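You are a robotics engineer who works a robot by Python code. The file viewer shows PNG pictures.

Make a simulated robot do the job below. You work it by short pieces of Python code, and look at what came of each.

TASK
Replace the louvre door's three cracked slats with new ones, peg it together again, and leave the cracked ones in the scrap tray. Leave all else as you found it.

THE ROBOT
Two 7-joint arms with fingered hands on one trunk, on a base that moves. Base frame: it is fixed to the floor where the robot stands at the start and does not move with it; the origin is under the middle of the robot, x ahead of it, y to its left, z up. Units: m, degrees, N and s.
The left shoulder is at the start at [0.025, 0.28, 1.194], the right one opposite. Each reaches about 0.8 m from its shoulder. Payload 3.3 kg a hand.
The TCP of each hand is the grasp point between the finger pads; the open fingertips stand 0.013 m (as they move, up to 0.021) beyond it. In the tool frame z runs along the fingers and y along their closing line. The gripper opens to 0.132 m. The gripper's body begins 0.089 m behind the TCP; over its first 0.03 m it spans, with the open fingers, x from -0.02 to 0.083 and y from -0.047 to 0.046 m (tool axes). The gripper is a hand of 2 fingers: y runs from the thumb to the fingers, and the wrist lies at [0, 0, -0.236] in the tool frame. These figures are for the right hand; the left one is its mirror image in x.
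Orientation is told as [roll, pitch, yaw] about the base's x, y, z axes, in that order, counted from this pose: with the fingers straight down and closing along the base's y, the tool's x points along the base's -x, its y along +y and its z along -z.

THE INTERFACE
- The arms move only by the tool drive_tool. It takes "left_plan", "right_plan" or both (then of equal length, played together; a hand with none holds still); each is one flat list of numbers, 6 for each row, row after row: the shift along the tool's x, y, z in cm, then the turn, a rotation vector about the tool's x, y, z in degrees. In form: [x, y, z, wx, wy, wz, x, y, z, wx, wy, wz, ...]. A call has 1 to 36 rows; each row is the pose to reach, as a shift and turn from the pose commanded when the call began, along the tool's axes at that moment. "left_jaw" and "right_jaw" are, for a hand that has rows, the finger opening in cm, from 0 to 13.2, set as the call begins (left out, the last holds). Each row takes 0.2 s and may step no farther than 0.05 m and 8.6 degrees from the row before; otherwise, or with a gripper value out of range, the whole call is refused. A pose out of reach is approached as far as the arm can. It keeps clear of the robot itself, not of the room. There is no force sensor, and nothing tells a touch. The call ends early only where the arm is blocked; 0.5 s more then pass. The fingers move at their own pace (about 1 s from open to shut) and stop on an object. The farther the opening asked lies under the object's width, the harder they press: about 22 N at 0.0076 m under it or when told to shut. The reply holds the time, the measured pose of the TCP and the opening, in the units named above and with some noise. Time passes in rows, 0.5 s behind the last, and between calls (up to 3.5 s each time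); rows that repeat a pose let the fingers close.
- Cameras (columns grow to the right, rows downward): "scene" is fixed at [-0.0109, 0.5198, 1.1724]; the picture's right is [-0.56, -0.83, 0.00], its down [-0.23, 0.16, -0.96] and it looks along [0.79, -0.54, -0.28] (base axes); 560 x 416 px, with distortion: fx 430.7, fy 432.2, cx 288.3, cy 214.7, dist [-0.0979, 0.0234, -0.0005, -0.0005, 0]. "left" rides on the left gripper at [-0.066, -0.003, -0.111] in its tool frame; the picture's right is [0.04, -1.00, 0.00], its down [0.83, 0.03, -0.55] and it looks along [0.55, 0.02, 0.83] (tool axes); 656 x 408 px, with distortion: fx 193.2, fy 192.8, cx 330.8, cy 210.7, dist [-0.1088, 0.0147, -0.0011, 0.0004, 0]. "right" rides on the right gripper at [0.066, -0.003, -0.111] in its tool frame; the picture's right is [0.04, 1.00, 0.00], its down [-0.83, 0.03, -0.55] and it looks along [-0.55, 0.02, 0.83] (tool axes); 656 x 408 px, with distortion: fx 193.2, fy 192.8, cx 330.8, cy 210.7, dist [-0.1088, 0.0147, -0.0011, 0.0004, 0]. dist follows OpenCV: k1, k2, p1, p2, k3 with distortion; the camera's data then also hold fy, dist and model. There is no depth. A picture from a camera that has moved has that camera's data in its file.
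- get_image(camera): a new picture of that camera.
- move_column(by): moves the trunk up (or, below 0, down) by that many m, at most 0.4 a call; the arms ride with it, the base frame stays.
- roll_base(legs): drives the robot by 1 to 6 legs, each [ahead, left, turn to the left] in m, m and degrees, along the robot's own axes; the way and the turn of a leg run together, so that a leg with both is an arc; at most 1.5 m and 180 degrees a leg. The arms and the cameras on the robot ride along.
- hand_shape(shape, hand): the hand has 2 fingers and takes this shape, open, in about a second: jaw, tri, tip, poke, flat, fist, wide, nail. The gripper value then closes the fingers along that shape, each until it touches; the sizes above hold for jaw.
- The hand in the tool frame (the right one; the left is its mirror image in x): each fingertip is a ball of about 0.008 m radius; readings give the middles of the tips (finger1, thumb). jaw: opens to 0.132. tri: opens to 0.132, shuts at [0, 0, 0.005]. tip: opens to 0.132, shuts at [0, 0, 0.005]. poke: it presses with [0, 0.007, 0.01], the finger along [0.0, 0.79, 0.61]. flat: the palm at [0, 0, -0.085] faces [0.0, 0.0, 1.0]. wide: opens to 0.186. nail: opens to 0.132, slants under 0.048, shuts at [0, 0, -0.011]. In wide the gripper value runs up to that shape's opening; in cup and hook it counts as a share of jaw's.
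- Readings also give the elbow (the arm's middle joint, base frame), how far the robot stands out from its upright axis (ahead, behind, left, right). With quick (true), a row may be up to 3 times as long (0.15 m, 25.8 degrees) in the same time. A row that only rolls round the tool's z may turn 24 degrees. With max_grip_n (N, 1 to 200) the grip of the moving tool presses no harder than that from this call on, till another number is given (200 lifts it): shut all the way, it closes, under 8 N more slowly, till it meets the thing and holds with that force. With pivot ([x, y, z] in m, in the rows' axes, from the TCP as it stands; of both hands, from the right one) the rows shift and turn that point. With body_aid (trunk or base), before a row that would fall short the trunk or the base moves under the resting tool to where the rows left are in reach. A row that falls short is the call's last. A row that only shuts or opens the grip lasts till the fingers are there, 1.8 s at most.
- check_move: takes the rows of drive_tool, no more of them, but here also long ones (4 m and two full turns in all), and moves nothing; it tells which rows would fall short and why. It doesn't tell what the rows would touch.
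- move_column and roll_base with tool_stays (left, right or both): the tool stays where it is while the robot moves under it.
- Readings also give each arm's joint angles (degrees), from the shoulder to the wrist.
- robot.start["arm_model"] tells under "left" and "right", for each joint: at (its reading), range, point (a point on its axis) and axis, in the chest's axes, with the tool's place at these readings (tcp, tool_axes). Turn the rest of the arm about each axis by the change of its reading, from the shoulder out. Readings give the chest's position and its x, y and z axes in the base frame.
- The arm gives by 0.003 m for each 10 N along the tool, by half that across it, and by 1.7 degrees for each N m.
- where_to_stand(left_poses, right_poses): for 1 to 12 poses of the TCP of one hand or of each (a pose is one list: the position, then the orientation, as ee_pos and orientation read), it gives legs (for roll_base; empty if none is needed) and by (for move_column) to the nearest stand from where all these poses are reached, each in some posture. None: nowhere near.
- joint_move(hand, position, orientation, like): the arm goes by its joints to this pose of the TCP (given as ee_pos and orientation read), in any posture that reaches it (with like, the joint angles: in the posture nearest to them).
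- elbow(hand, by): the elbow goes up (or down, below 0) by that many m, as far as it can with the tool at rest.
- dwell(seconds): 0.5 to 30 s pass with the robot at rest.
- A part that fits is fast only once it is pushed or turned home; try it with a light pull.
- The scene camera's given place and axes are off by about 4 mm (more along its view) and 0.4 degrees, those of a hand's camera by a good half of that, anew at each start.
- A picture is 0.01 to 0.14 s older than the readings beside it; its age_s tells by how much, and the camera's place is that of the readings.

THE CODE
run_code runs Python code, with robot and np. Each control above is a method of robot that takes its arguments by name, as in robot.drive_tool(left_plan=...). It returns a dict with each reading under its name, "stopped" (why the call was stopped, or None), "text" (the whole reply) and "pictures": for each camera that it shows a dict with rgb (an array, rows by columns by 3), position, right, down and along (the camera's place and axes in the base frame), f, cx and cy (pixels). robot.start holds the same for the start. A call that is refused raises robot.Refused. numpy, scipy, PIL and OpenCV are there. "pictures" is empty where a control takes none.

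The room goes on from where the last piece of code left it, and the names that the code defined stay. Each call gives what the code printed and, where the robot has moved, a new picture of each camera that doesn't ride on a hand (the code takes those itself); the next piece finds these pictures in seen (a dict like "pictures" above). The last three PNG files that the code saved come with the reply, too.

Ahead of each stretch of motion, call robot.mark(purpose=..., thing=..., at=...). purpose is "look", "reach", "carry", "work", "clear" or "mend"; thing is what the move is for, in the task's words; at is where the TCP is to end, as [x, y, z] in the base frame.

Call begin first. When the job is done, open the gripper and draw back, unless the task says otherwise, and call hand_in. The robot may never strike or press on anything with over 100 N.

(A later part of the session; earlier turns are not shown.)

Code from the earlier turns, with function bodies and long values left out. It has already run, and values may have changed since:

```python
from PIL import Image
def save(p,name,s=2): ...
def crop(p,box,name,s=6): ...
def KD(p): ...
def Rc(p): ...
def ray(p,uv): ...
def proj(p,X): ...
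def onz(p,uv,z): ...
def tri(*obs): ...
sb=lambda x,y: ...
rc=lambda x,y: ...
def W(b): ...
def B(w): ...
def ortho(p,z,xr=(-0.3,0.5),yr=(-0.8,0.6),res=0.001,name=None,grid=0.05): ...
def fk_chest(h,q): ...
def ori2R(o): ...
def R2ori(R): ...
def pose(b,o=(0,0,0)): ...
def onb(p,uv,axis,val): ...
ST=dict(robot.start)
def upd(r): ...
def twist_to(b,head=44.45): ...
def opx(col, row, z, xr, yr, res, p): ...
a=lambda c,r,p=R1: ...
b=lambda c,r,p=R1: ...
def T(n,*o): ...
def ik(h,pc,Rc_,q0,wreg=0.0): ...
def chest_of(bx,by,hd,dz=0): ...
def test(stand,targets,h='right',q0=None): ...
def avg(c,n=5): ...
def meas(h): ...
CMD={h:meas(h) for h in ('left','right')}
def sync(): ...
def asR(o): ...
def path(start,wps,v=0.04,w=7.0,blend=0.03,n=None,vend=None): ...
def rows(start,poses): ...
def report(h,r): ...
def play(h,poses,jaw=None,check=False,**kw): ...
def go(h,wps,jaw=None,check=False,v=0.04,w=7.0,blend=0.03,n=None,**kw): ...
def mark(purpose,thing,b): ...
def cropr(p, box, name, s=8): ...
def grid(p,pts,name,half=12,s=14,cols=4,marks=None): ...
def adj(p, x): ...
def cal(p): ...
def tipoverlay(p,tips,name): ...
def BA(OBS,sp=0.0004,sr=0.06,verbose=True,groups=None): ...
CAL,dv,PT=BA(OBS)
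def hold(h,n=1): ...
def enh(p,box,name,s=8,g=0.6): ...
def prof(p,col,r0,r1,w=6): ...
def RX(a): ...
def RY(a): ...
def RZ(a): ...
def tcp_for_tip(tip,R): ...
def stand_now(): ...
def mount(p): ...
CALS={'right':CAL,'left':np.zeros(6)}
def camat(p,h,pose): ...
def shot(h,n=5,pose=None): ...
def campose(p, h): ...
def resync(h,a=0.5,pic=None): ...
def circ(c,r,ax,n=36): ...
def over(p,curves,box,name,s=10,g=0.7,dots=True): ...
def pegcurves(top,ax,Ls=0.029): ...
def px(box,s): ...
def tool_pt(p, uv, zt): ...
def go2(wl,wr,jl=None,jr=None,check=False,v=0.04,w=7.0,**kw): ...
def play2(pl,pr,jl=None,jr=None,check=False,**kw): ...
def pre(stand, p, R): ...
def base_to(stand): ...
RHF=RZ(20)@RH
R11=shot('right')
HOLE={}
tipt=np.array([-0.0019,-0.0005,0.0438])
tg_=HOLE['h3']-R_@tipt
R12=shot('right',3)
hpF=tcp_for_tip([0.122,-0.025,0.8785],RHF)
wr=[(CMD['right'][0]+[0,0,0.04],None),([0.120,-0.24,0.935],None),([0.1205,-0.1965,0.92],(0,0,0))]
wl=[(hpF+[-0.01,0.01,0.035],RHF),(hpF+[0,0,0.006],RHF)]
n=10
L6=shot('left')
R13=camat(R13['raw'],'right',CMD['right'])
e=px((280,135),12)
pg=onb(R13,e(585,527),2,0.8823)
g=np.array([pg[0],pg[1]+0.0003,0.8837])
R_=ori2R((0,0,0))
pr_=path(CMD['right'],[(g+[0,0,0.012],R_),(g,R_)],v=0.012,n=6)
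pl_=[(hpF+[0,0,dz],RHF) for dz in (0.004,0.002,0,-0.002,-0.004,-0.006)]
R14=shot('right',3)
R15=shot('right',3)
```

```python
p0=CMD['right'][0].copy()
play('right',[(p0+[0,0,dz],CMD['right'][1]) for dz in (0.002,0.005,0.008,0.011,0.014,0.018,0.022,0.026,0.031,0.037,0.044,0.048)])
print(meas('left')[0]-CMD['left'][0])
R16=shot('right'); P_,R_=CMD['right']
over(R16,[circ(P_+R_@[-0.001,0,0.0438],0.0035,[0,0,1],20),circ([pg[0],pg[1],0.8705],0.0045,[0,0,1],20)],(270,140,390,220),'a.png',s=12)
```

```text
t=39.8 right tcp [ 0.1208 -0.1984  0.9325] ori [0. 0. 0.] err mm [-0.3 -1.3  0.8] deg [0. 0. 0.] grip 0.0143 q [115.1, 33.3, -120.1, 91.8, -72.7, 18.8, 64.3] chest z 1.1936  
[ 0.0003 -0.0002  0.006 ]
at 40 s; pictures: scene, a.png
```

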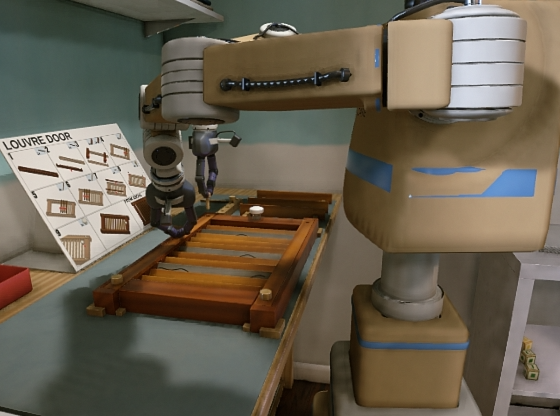

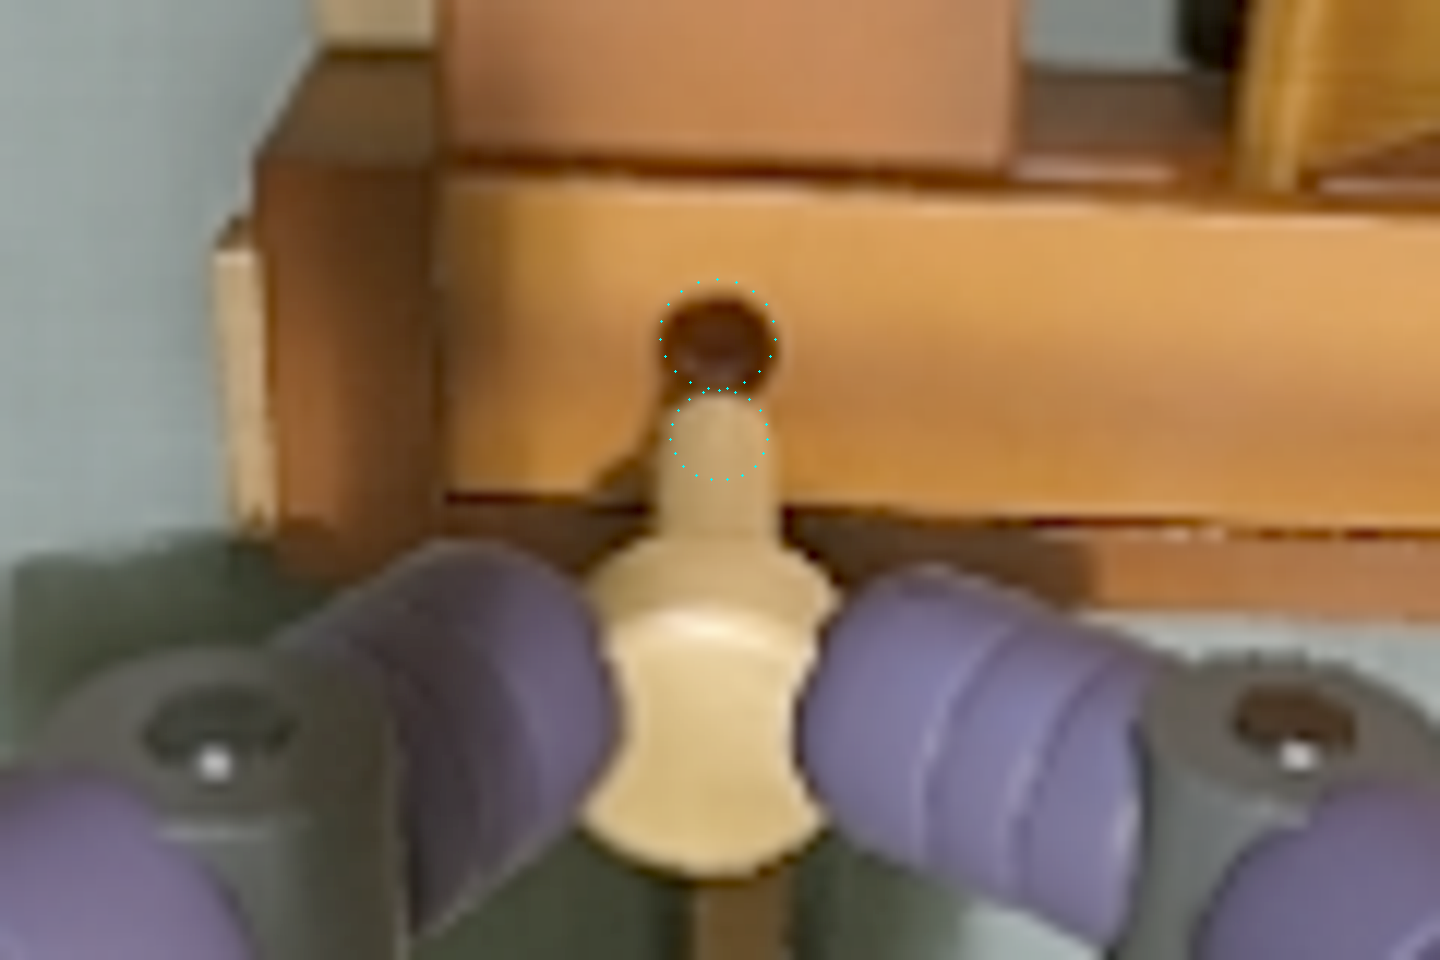

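```python
e=px((270,140),12)
Hc=onb(R16,e(718,347),2,0.8705); tp=tool_pt(R16,e(718,395),0.045); print(R16['tcp'][1].T@(Hc-R16['tcp'][0]),tp); HOLE['FR']=Hc
tipt=np.array([tp[0]-0.0035,tp[1],0.045]); R_=CMD['right'][1]
tg_=HOLE['h1']+[0,-0.0007,0]-R_@tipt
RL=ori2R((0,0,180))
wr=[(np.array([0.121,-0.28,0.937]),None),(tg_+[0,0,0.018],None)]
wl=[(CMD['left'][0]+[0,0.01,0.04],None),([0.1226,0.17,0.94],RL),([0.1226,0.2024,0.92],RL)]
go2(wl,wr,check=True)
mark('carry','peg (far right) to the peg holder',tg_-[0,0,0.023])
go2(wl,wr,jl=3.4)
R17=shot('right'); L7=shot('left'); P_,R_=CMD['right']; print(ST['left_fingertips'],campose(L7['raw'],'left')[0])
over(R17,[circ(P_+R_@tipt,0.0035,[0,0,1],20),circ(HOLE['h1'],0.0045,[0,0,1],20)],(270,140,390,220),'a.png',s=12)
save(L7,'b.png',2)
```

```text
[-0.001  -0.0002  0.0612] [ 0.0016 -0.0002  0.045 ]
check: every row is in reach
left fingertips at the last pose, as now bent (base frame): [[0.673, 0.389, 0.916], [0.668, 0.394, 0.917]]
right fingertips at the last pose, as now bent (base frame): [[1.02, 0.037, 0.913], [1.037, 0.019, 0.913]]
t=44.6 left tcp [0.1217 0.2019 0.9196] ori [ -0.2  -0.1 179.7] err mm [-0.9 -0.5 -0.4] deg [ 0.2  0.1 -0.3] grip 0.0332 q [108.7, -10.3, -128.8, 51.1, -66.1, 38.6, 55.7] chest z 1.1918  
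t=44.6 right tcp [ 0.1242 -0.3075  0.916 ] ori [0. 0. 0.] err mm [ 0.7 -0.9 -1. ] deg [0. 0. 0.] grip 0.0131 q [117.8, 46.7, -127.6, 89.4, -72.2, 17.6, 47.6] chest z 1.1918  
[[0.0005, 0.0252, 0.0065], [-0.0002, -0.0261, 0.0049]] [0.1219 0.2008 0.9207]
at 45 s; pictures: scene, a.png, b.png
```

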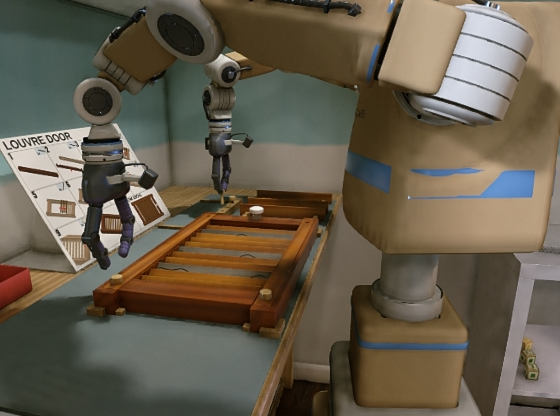

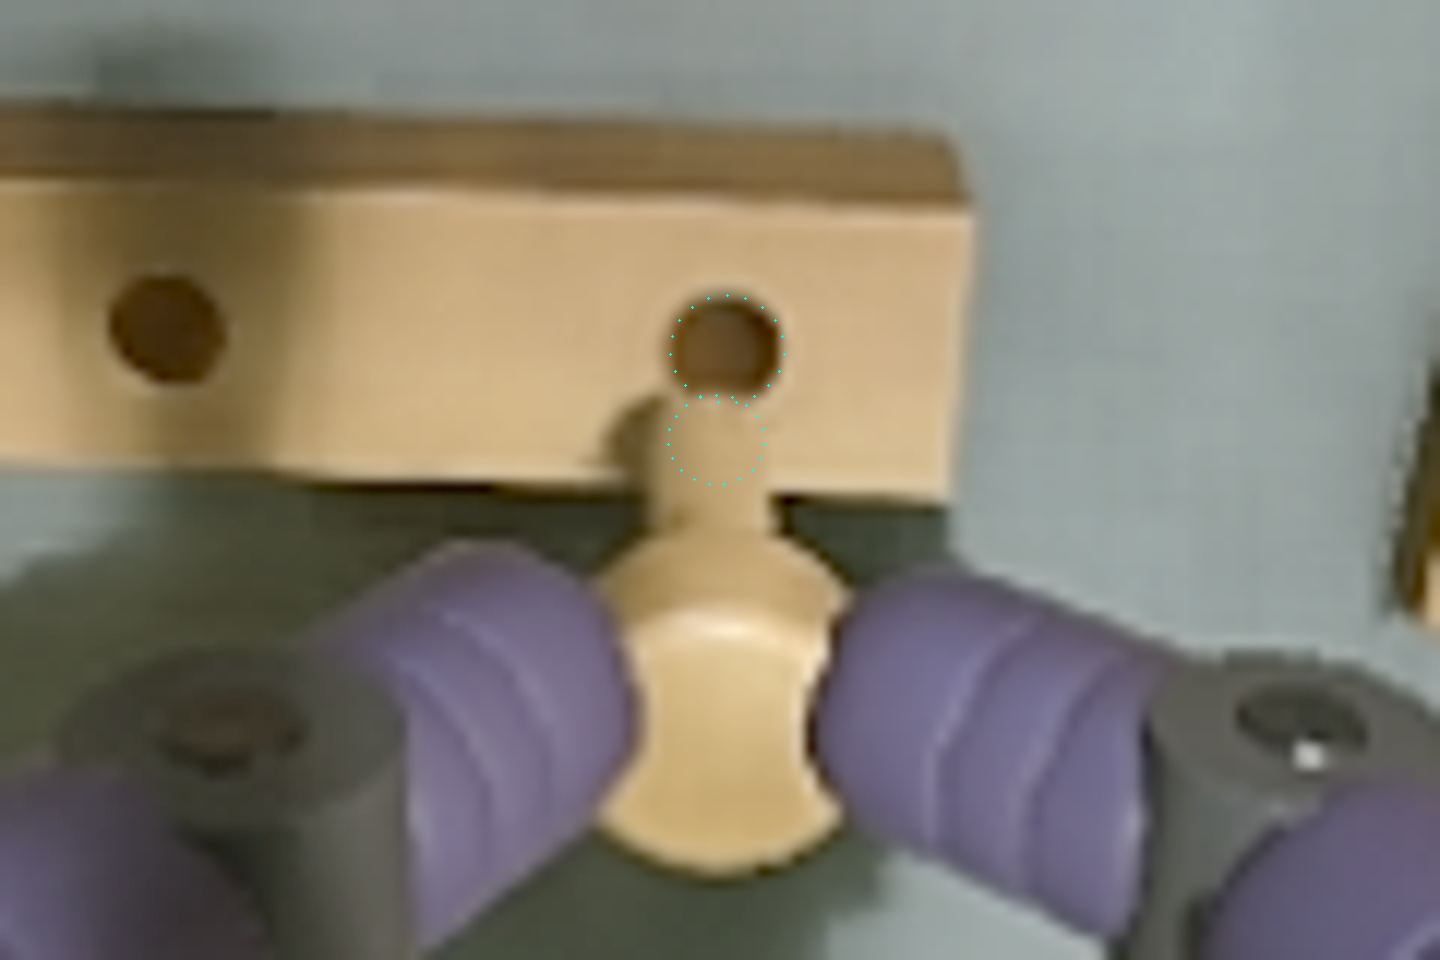

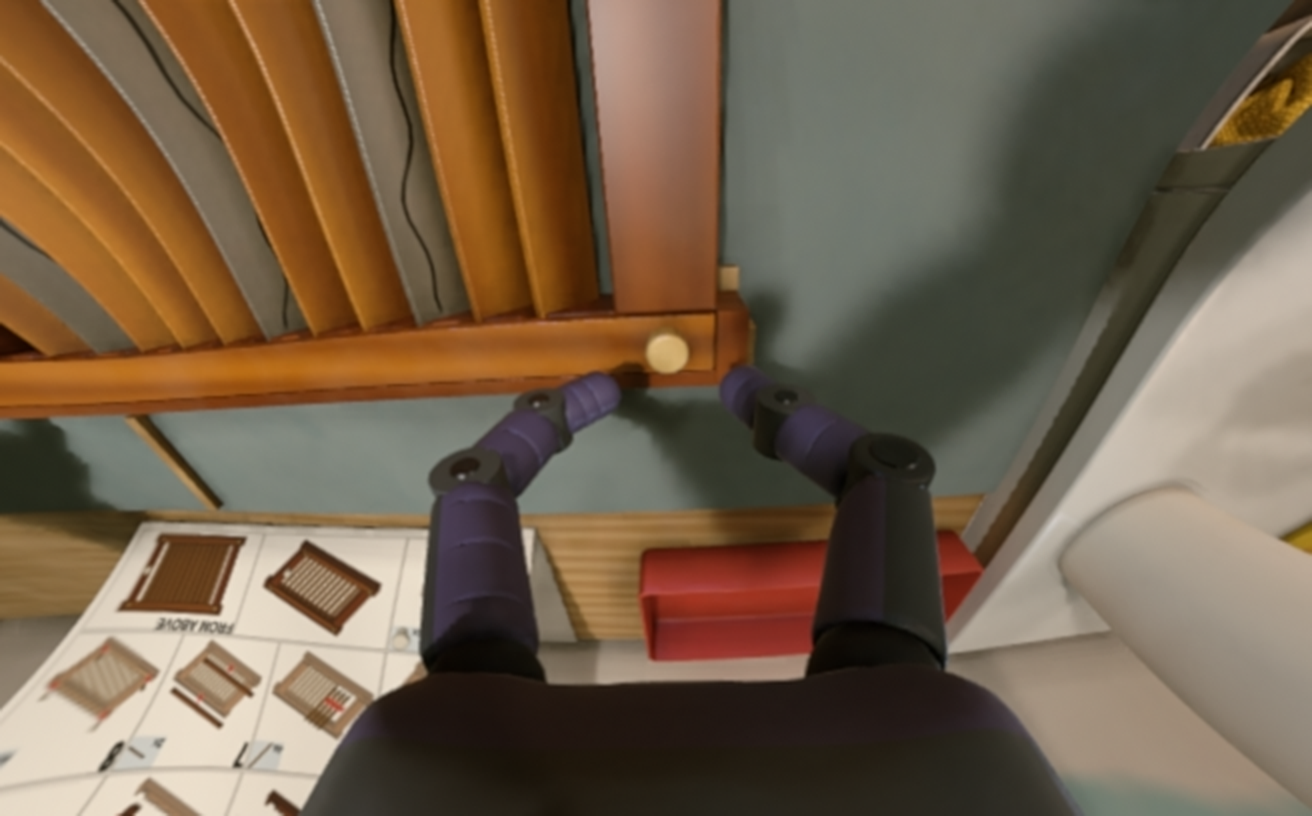

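```python
Hc=onb(R17,e(726,347),2,0.854); tp=tool_pt(R17,e(703,395),0.0455); print(Hc,tp); HOLE['h1']=Hc
tipt=np.array([tp[0]-0.0033,tp[1],0.0455]); R_=CMD['right'][1]
tg_=Hc-R_@tipt; 
play('right',[(tg_+[0,-0.0012*max(0,-dz)/0.023,dz],R_) for dz in (0.010,0.004,0.001,-0.002,-0.006,-0.011,-0.017,-0.0225)])
R18=shot('right',3); over(R18,[],(270,140,390,230),'a.png',s=8)
print(campose(R18['raw'],'right')[0]-CMD['right'][0])
```

```text
[ 0.1253 -0.3061  0.854 ] [ 0.0013 -0.0012  0.0455]
t=46.7 right tcp [ 0.1237 -0.3077  0.8773] ori [0. 0. 0.] err mm [ 0.4 -1.7  0.3] deg [0. 0. 0.] grip 0.0128 q [110.4, 47.2, -126.2, 88.0, -68.3, 13.3, 47.4] chest z 1.1956  
[ 0.0001 -0.0014 -0.0008]
at 47 s; pictures: scene, a.png
```

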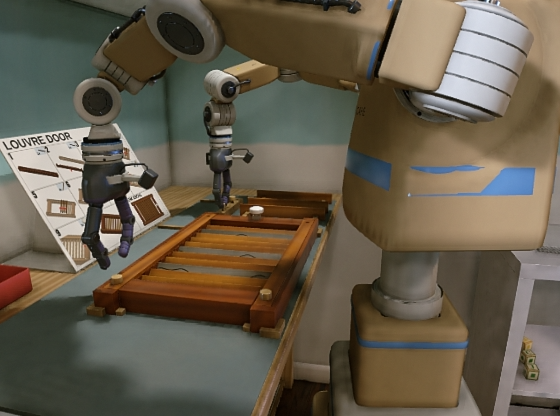

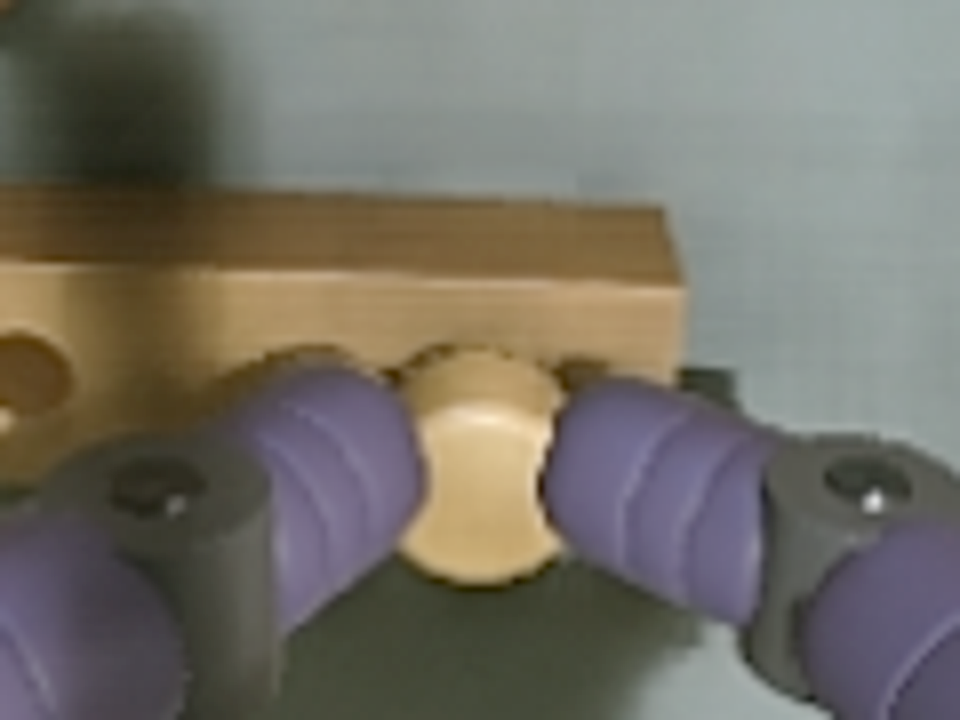

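```python
mark('clear','peg (far right)',CMD['right'][0]+[0,0,0.04])
play('right',hold('right',1),jaw=3.2)
RHr=RX(15)@ori2R((0,0,90))
hpR=tcp_for_tip([0.1225,0.02,0.879],RHr)
wr=[(CMD['right'][0]+[0,0,0.05],None),([0.122,-0.05,0.935],RX(12)@ori2R((0,0,80))),(hpR+[0,0,0.012],RHr)]
go('right',wr+[(hpR,RHr)],check=True)
mark('reach','louvre door (hold it down)',hpR)
ps=path(CMD['right'],wr)
play('right',ps[:3]); play('right',ps[3:],jaw=0)
R19=shot('right'); L7=shot('left',8); save(R19,'b.png',2); print(ST['right_fingertips'],ST['left_fingertips'])
def tipcurves(p,tips):
    P_,R_=p['tcp']; return [circ(P_+R_@np.array(t),0.008,P_+R_@np.array(t)-B(p['position']),30) for t in tips]
over(L7,tipcurves(L7,ST['left_fingertips'])+pegcurves(np.array([0.1226,0.2024,0.8823]),[0,0,-1])[:2]+[[PT['sFLo'],PT['rFL']]],(275,135,395,215),'a.png',s=12)
```

```text
t=47.6 right tcp [ 0.1239 -0.3077  0.8775] ori [0. 0. 0.] err mm [ 0.6 -1.7  0.5] deg [0. 0. 0.] grip 0.0309 q [110.5, 47.2, -126.2, 88.1, -68.3, 13.3, 47.4] chest z 1.1955  
check: every row is in reach
right fingertips at the last pose, as now bent (base frame): [[0.783, 0.245, 0.878], [0.816, 0.278, 0.879]]
t=48.7 right tcp [ 0.1228 -0.2867  0.9273] ori [ 0.9 -0.5  7.3] err mm [-0.4 -2.2  0.2] deg [ 0.   0.3 -0. ] grip 0.0311 q [116.8, 45.9, -123.6, 90.9, -73.8, 17.2, 43.3] chest z 1.1955  
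t=52.0 right tcp [0.1236 0.0186 0.8948] ori [  0.1 -14.7  90.1] err mm [ 1.1 -0.1 -1. ] deg [-0.3  0.1  0.1] grip 0.0 q [107.5, 9.8, -120.5, 79.4, -49.7, 22.7, -6.3] chest z 1.1905  
[[0.0001, 0.0055, 0.004], [-0.0006, -0.0037, 0.0026]] [[0.0005, 0.0252, 0.0065], [-0.0002, -0.0261, 0.0049]]
at 52 s; pictures: scene, b.png, a.png
```

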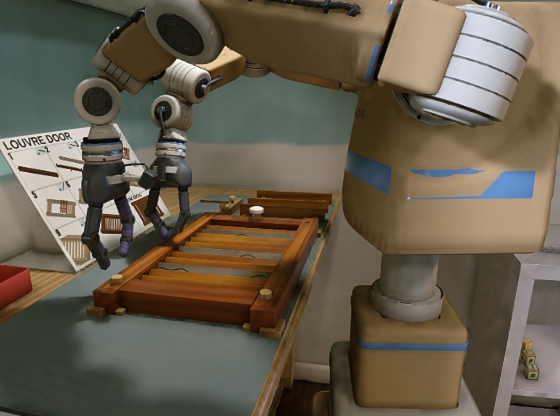

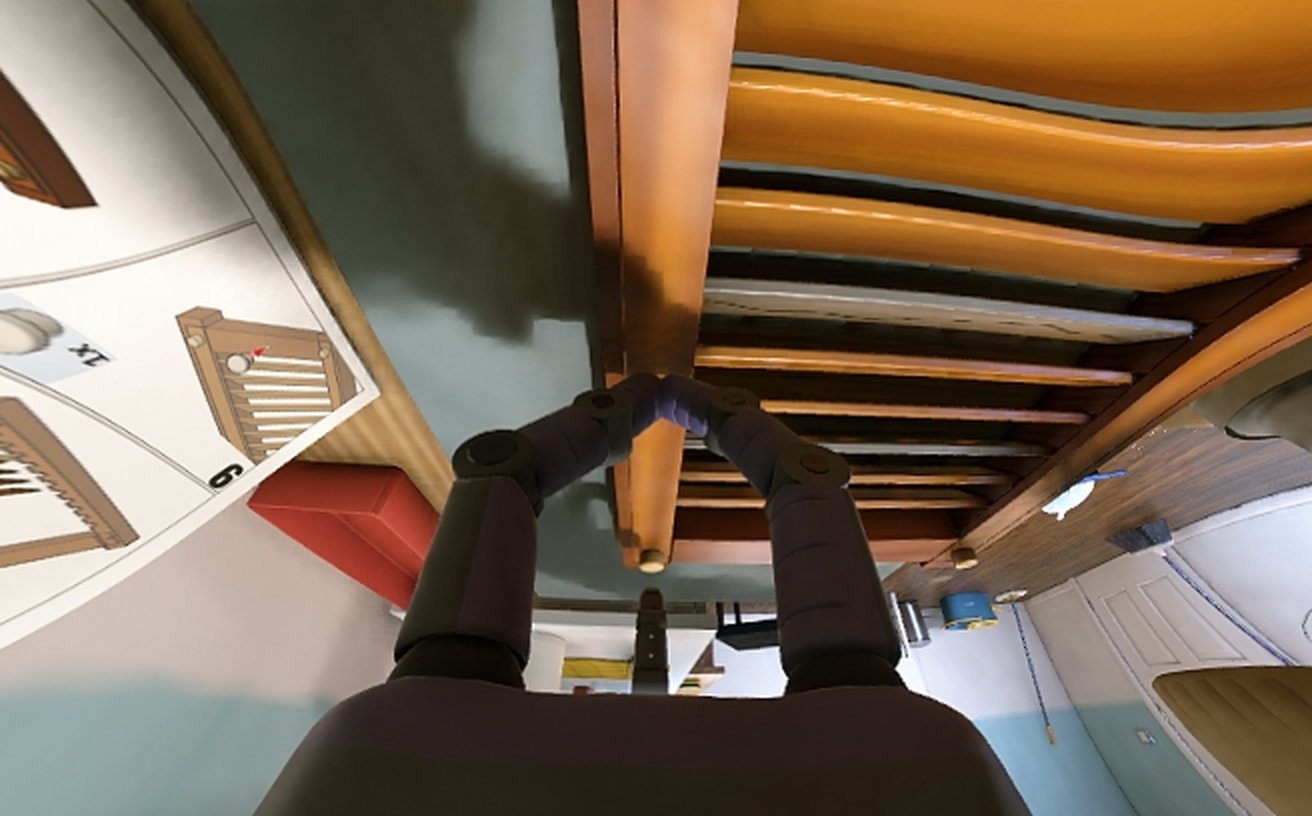

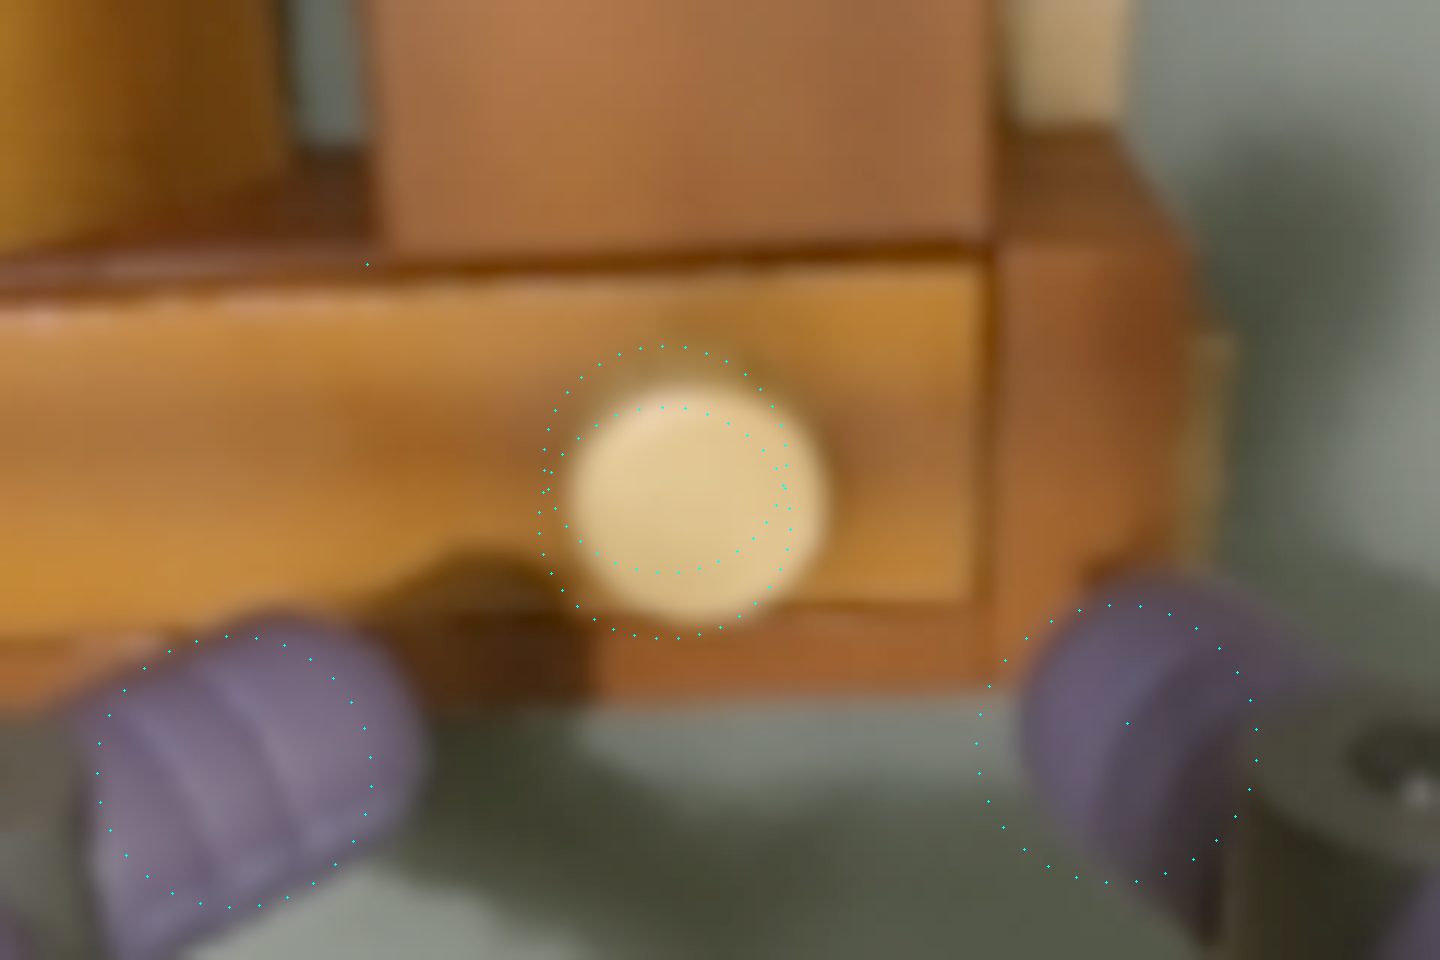

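```python
CALS['left']=np.array([-0.0027,0.0012,0,0,0,0])
CMD['left']=(CMD['left'][0],RZ(-0.2)@RX(0.1)@CMD['left'][1])
CMD['right']=(CMD['right'][0]+[0.0005,-0.001,-0.0005],CMD['right'][1])
L7=camat(L7['raw'],'left',CMD['left'])
e=px((275,135),12); pg=onb(L7,e(698,504),2,0.8823); print(pg)
g=np.array([pg[0],pg[1],0.8829])
pl_=path(CMD['left'],[(g+[0,0,0.012],RL),(g,RL)],v=0.012,n=6)
pr_=[(hpR+[0,0,dz],RHr) for dz in (0.007,0.003,0,-0.003,-0.006,-0.008)]
mark('reach','peg (far left)',g)
play2(pl_,pr_)
L8=shot('left',3)
mark('work','peg (far left)',g+[0,0,0.022])
play('left',hold('left',1),jaw=0)
L9=shot('left',4); R20=shot('right',4); print(ST['left_fingertips'])
Image.fromarray(np.hstack([over(p,[],(290,160,380,230),None,s=8) for p in (L8,L9)])).save('a.png')
enh(R20,(290,250,370,330),'b.png',10,0.7)
```

```text
[0.122  0.2021 0.8823]
t=53.4 left tcp [0.1208 0.202  0.886 ] ori [   0.2    0.  -179.8] err mm [-1.2 -0.1  3.1] deg [-0.2 -0.   0.1] grip 0.0339 q [103.7, -10.5, -129.5, 49.3, -63.6, 35.7, 56.2] chest z 1.1917  
t=53.4 right tcp [0.1217 0.0203 0.8845] ori [ -0.1 -15.1  90. ] err mm [-0.8  1.6  8.7] deg [ 0.1 -0.1 -0.1] grip 0.0 q [105.6, 9.8, -120.8, 78.9, -48.7, 21.2, -6.8] chest z 1.1917  
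t=54.9 left tcp [0.1205 0.202  0.8856] ori [   0.1    0.  -179.8] err mm [-1.5 -0.2  2.7] deg [-0.1 -0.   0.2] grip 0.0151 q [103.7, -10.6, -129.4, 49.4, -63.7, 35.5, 56.3] chest z 1.1915  
[[0.0003, 0.015, 0.0041], [0.0001, -0.0149, 0.0041]]
at 55 s; pictures: scene, a.png, b.png
```

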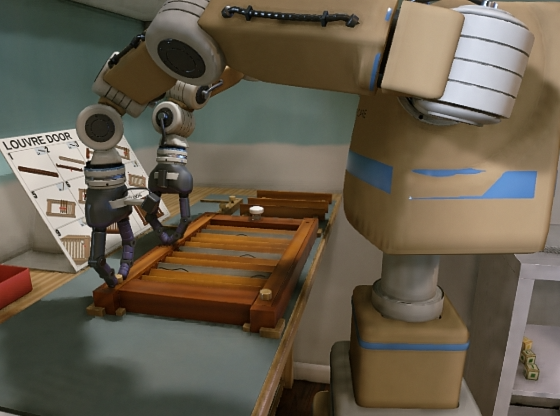

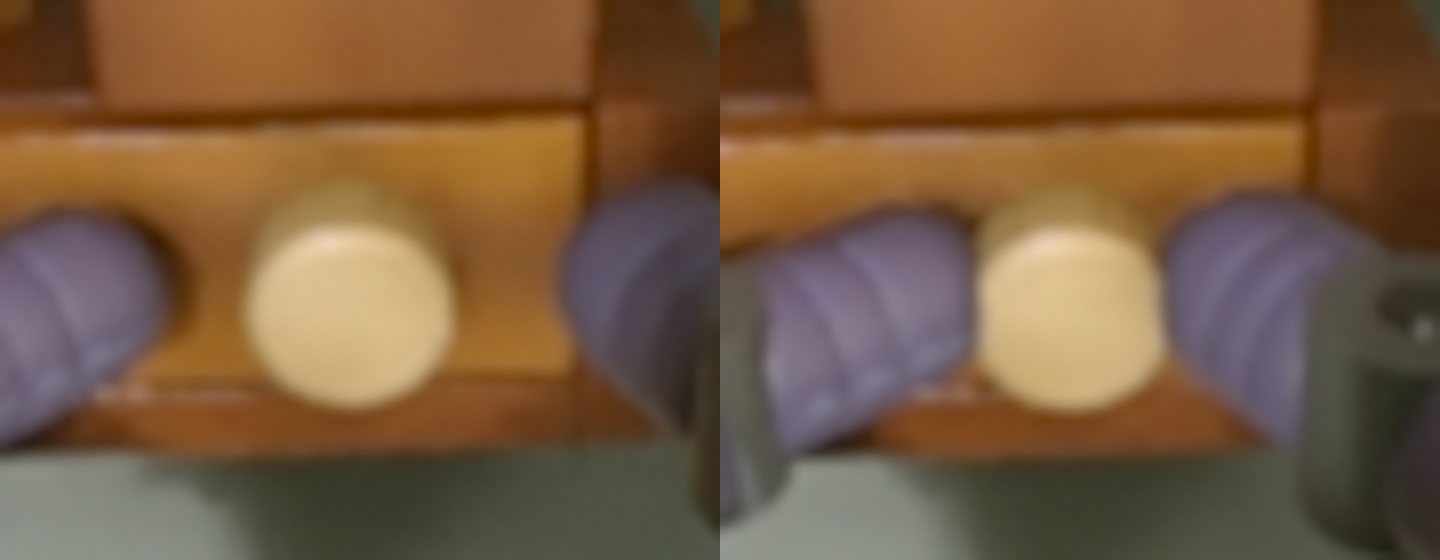

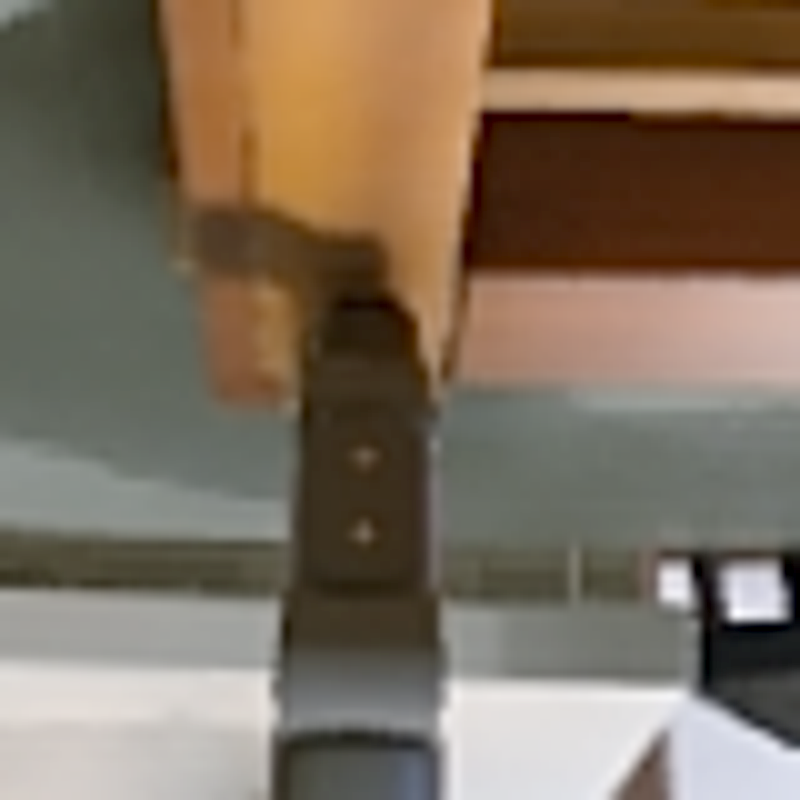

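```python
p0=CMD['left'][0].copy()+[0,0,0.002]
play('left',[(p0+[0,0,dz],RL) for dz in (0.002,0.005,0.008,0.011,0.013)])
L10=shot('left',5); R21=shot('right',4); print(ST['left_fingertips'],campose(L10['raw'],'left')[0]-CMD['left'][0],meas('right')[0]-CMD['right'][0])
Image.fromarray(np.hstack([over(p,[],(290,150,380,230),None,s=8) for p in (L9,L10)])).save('a.png')
enh(R21,(290,250,370,330),'b.png',10,0.7)
```

```text
t=57.1 left tcp [0.1216 0.2021 0.8976] ori [   0.1    0.  -179.9] err mm [-0.4 -0.1 -0.3] deg [-0.1 -0.   0.1] grip 0.0 q [105.4, -11.0, -129.4, 48.9, -64.8, 37.3, 55.7] chest z 1.1915  
[[-0.0008, 0.0051, 0.004], [0.0004, -0.0045, 0.0032]] [-0.0005 -0.0016 -0.0009] [-0.0004  0.0019  0.0086]
at 57 s; pictures: scene, a.png, b.png
```

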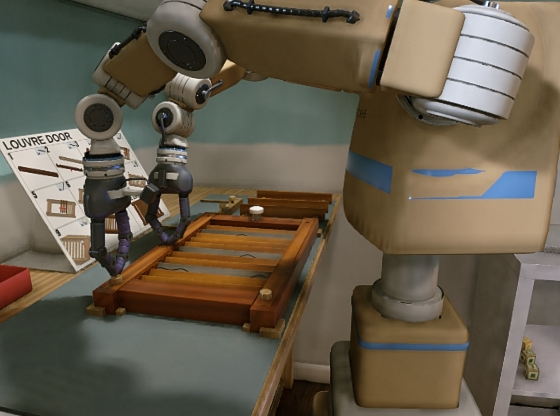

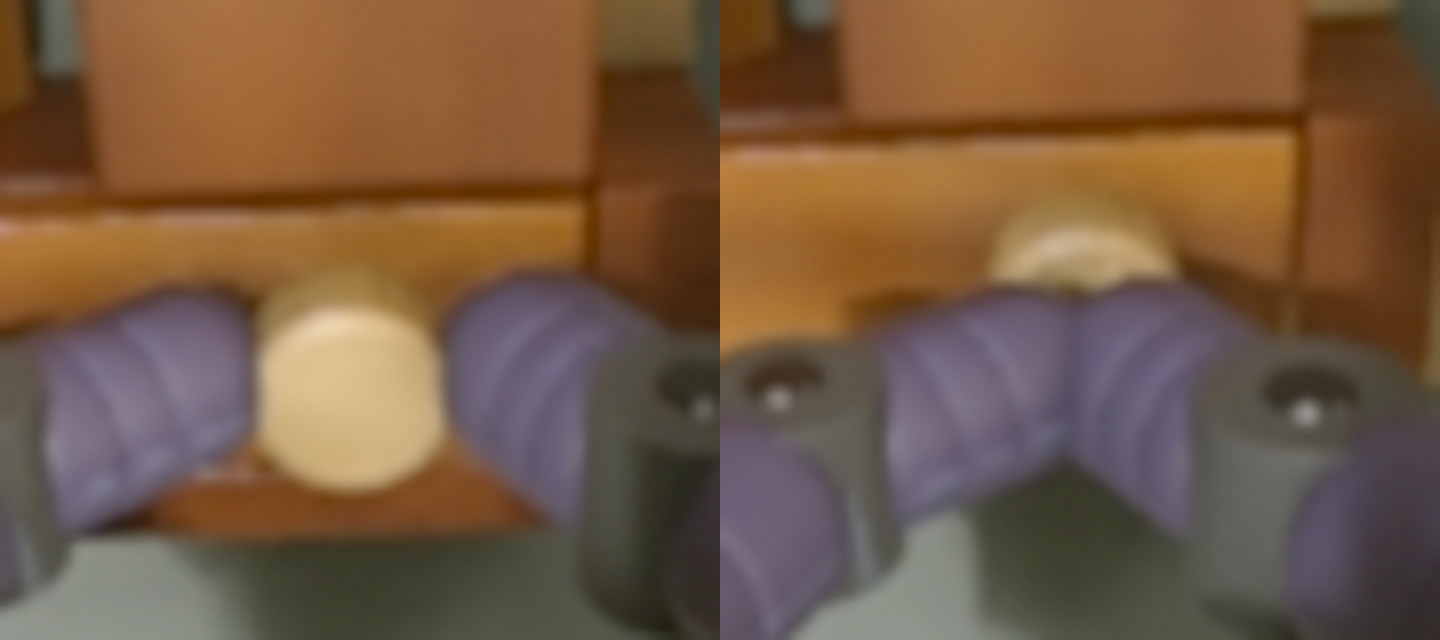

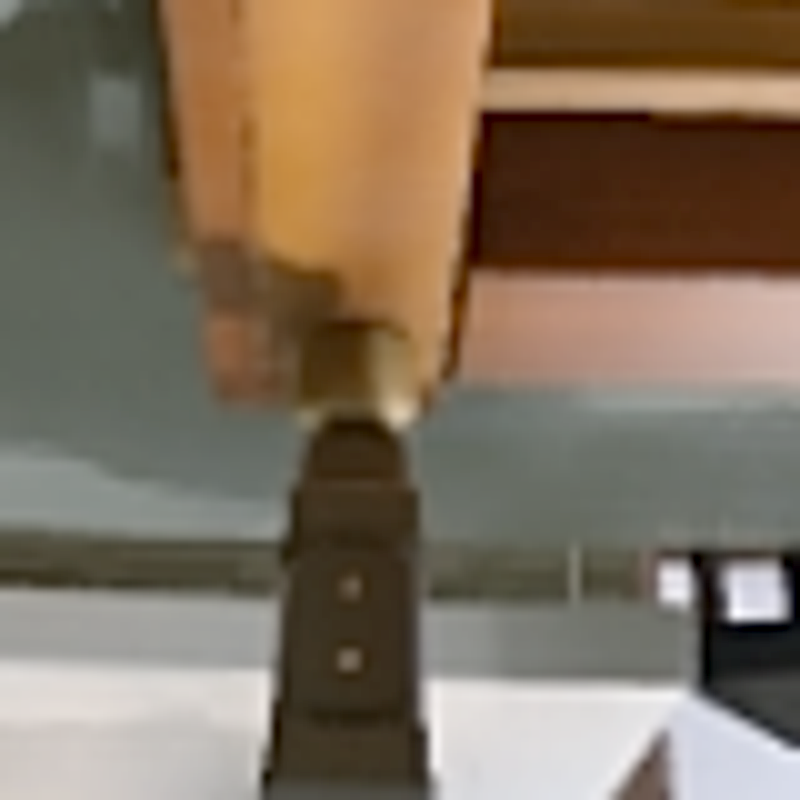

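```python
print('peg top now',onb(R21,(290+360/10-.5,250+322/10-.5),1,0.2024-0.009), 'before',onb(R19,(652/2-.5,551/2-.5),1,0.2024-0.009))
mark('mend','peg (far left)',g)
play('left',[(CMD['left'][0]+[0,0,dz],RL) for dz in (0.008,0.014)])
r=upd(robot.hand_shape(shape='nail',hand='left')); report('left',r); print(ST['left_fingertips'])
play('left',[(np.array([g[0]+0.0005,g[1],z]),RL) for z in (0.909,0.905,0.902,0.900,0.899)],jaw=2.7); print(ST['left_fingertips'])
L11=shot('left',5); R22=shot('right',4)
over(L11,tipcurves(L11,ST['left_fingertips'])+pegcurves(np.array([pg[0],pg[1],0.8823]),[0,0,-1])[:2],(260,150,410,260),'a.png',s=9)
enh(R22,(290,250,370,330),'b.png',10,0.7)
```

```text
peg top now [0.1223 0.1934 0.8644] before [0.1226 0.1934 0.8744]
t=58.0 left tcp [0.1203 0.2025 0.912 ] ori [   0.1    0.  -179.8] err mm [-1.7  0.3  0.1] deg [-0.1 -0.   0.2] grip 0.0 q [107.1, -10.8, -129.0, 49.3, -66.0, 38.4, 55.2] chest z 1.1915  
t=58.9 left tcp [0.1203 0.2023 0.9118] ori [   0.1    0.  -179.9] err mm [-1.7  0.2 -0.1] deg [-0.1 -0.   0.1] grip 0.1243 q [107.1, -10.9, -129.1, 49.3, -66.0, 38.4, 55.2] chest z 1.1915  
[[-0.0002, 0.0696, 0.0073], [0.0006, -0.0717, 0.0062]]
t=60.5 left tcp [0.1221 0.202  0.899 ] ori [   0.1    0.  -179.9] err mm [-0.4 -0.1 -0. ] deg [-0.1 -0.   0.1] grip 0.0496 q [105.5, -10.9, -129.2, 48.9, -65.1, 37.2, 55.4] chest z 1.1915  
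[[0.0005, 0.025, -0.0111], [0.0001, -0.0389, -0.002]]
at 61 s; pictures: scene, a.png, b.png
```

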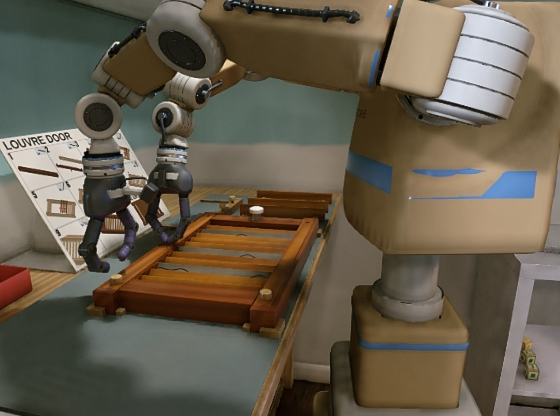

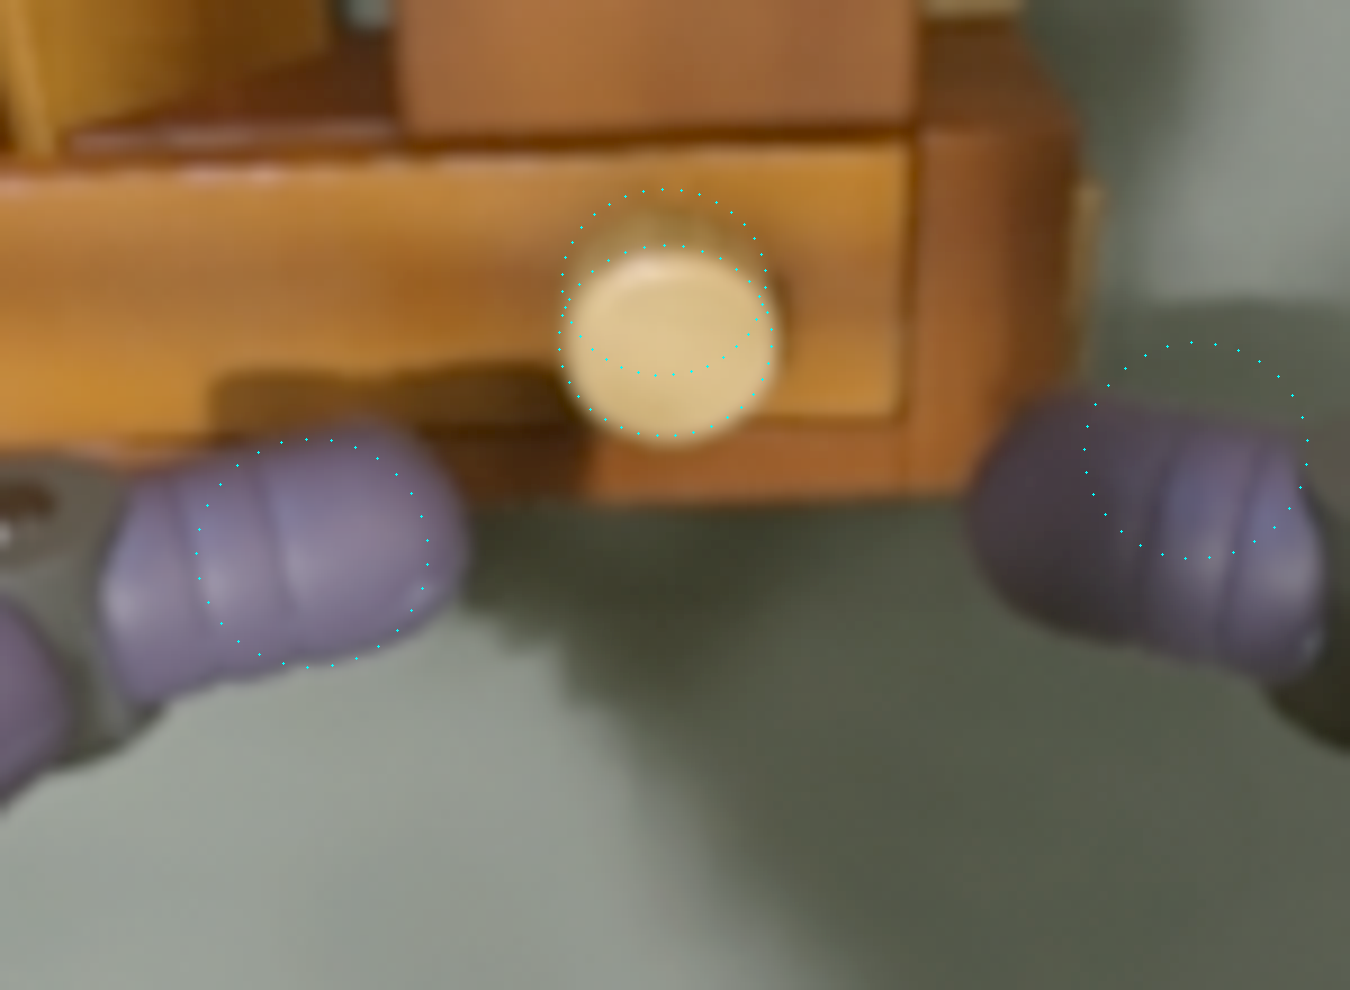

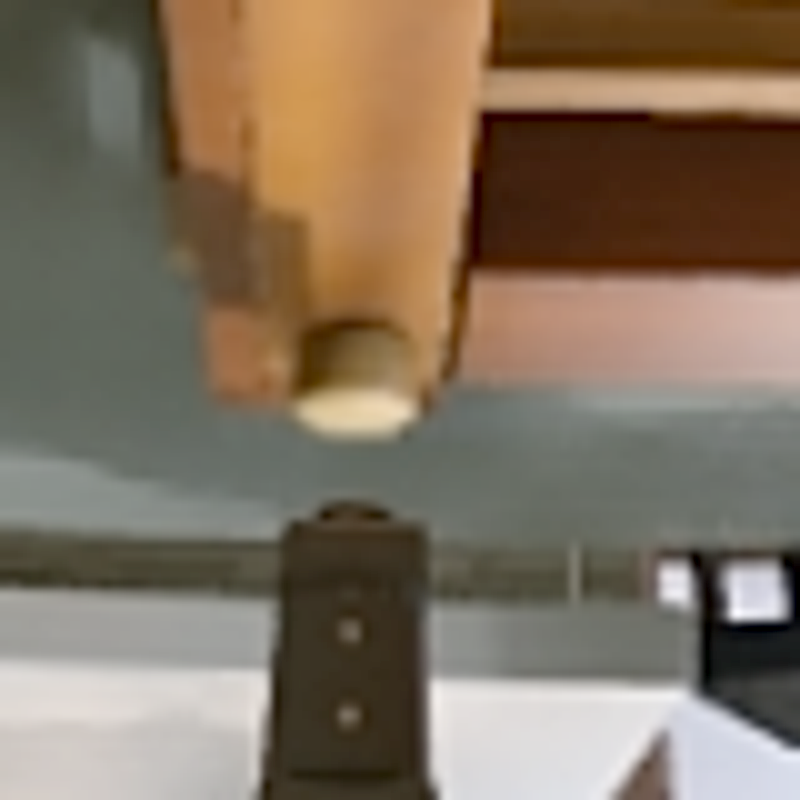

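```python
play('left',[(np.array([g[0]+0.0006,g[1],z]),RL) for z in (0.892,0.884,0.877,0.872,0.869,0.8675,0.8668)]); print(ST['left_fingertips'])
L12=shot('left',5); R22=shot('right',4); print(campose(L12['raw'],'left')[0])
over(L12,tipcurves(L12,ST['left_fingertips'])+pegcurves(np.array([pg[0],pg[1],0.8823]),[0,0,-1])[:2],(260,150,410,260),'a.png',s=9)
S2=avg('scene',4); enh(S2,(70,225,160,315),'b.png',10,0.7)
```

```text
t=62.5 left tcp [0.1229 0.202  0.867 ] ori [  -0.1   -0.1 -179.8] err mm [ 0.3 -0.1  0.2] deg [0.1 0.1 0.1] grip 0.0287 q [101.0, -11.7, -130.6, 46.4, -62.9, 35.2, 55.5] chest z 1.1915  
[[-0.0002, 0.0219, -0.011], [0.0005, -0.0221, -0.0116]]
[0.122  0.2014 0.8664]
at 63 s; pictures: scene, a.png, b.png
```

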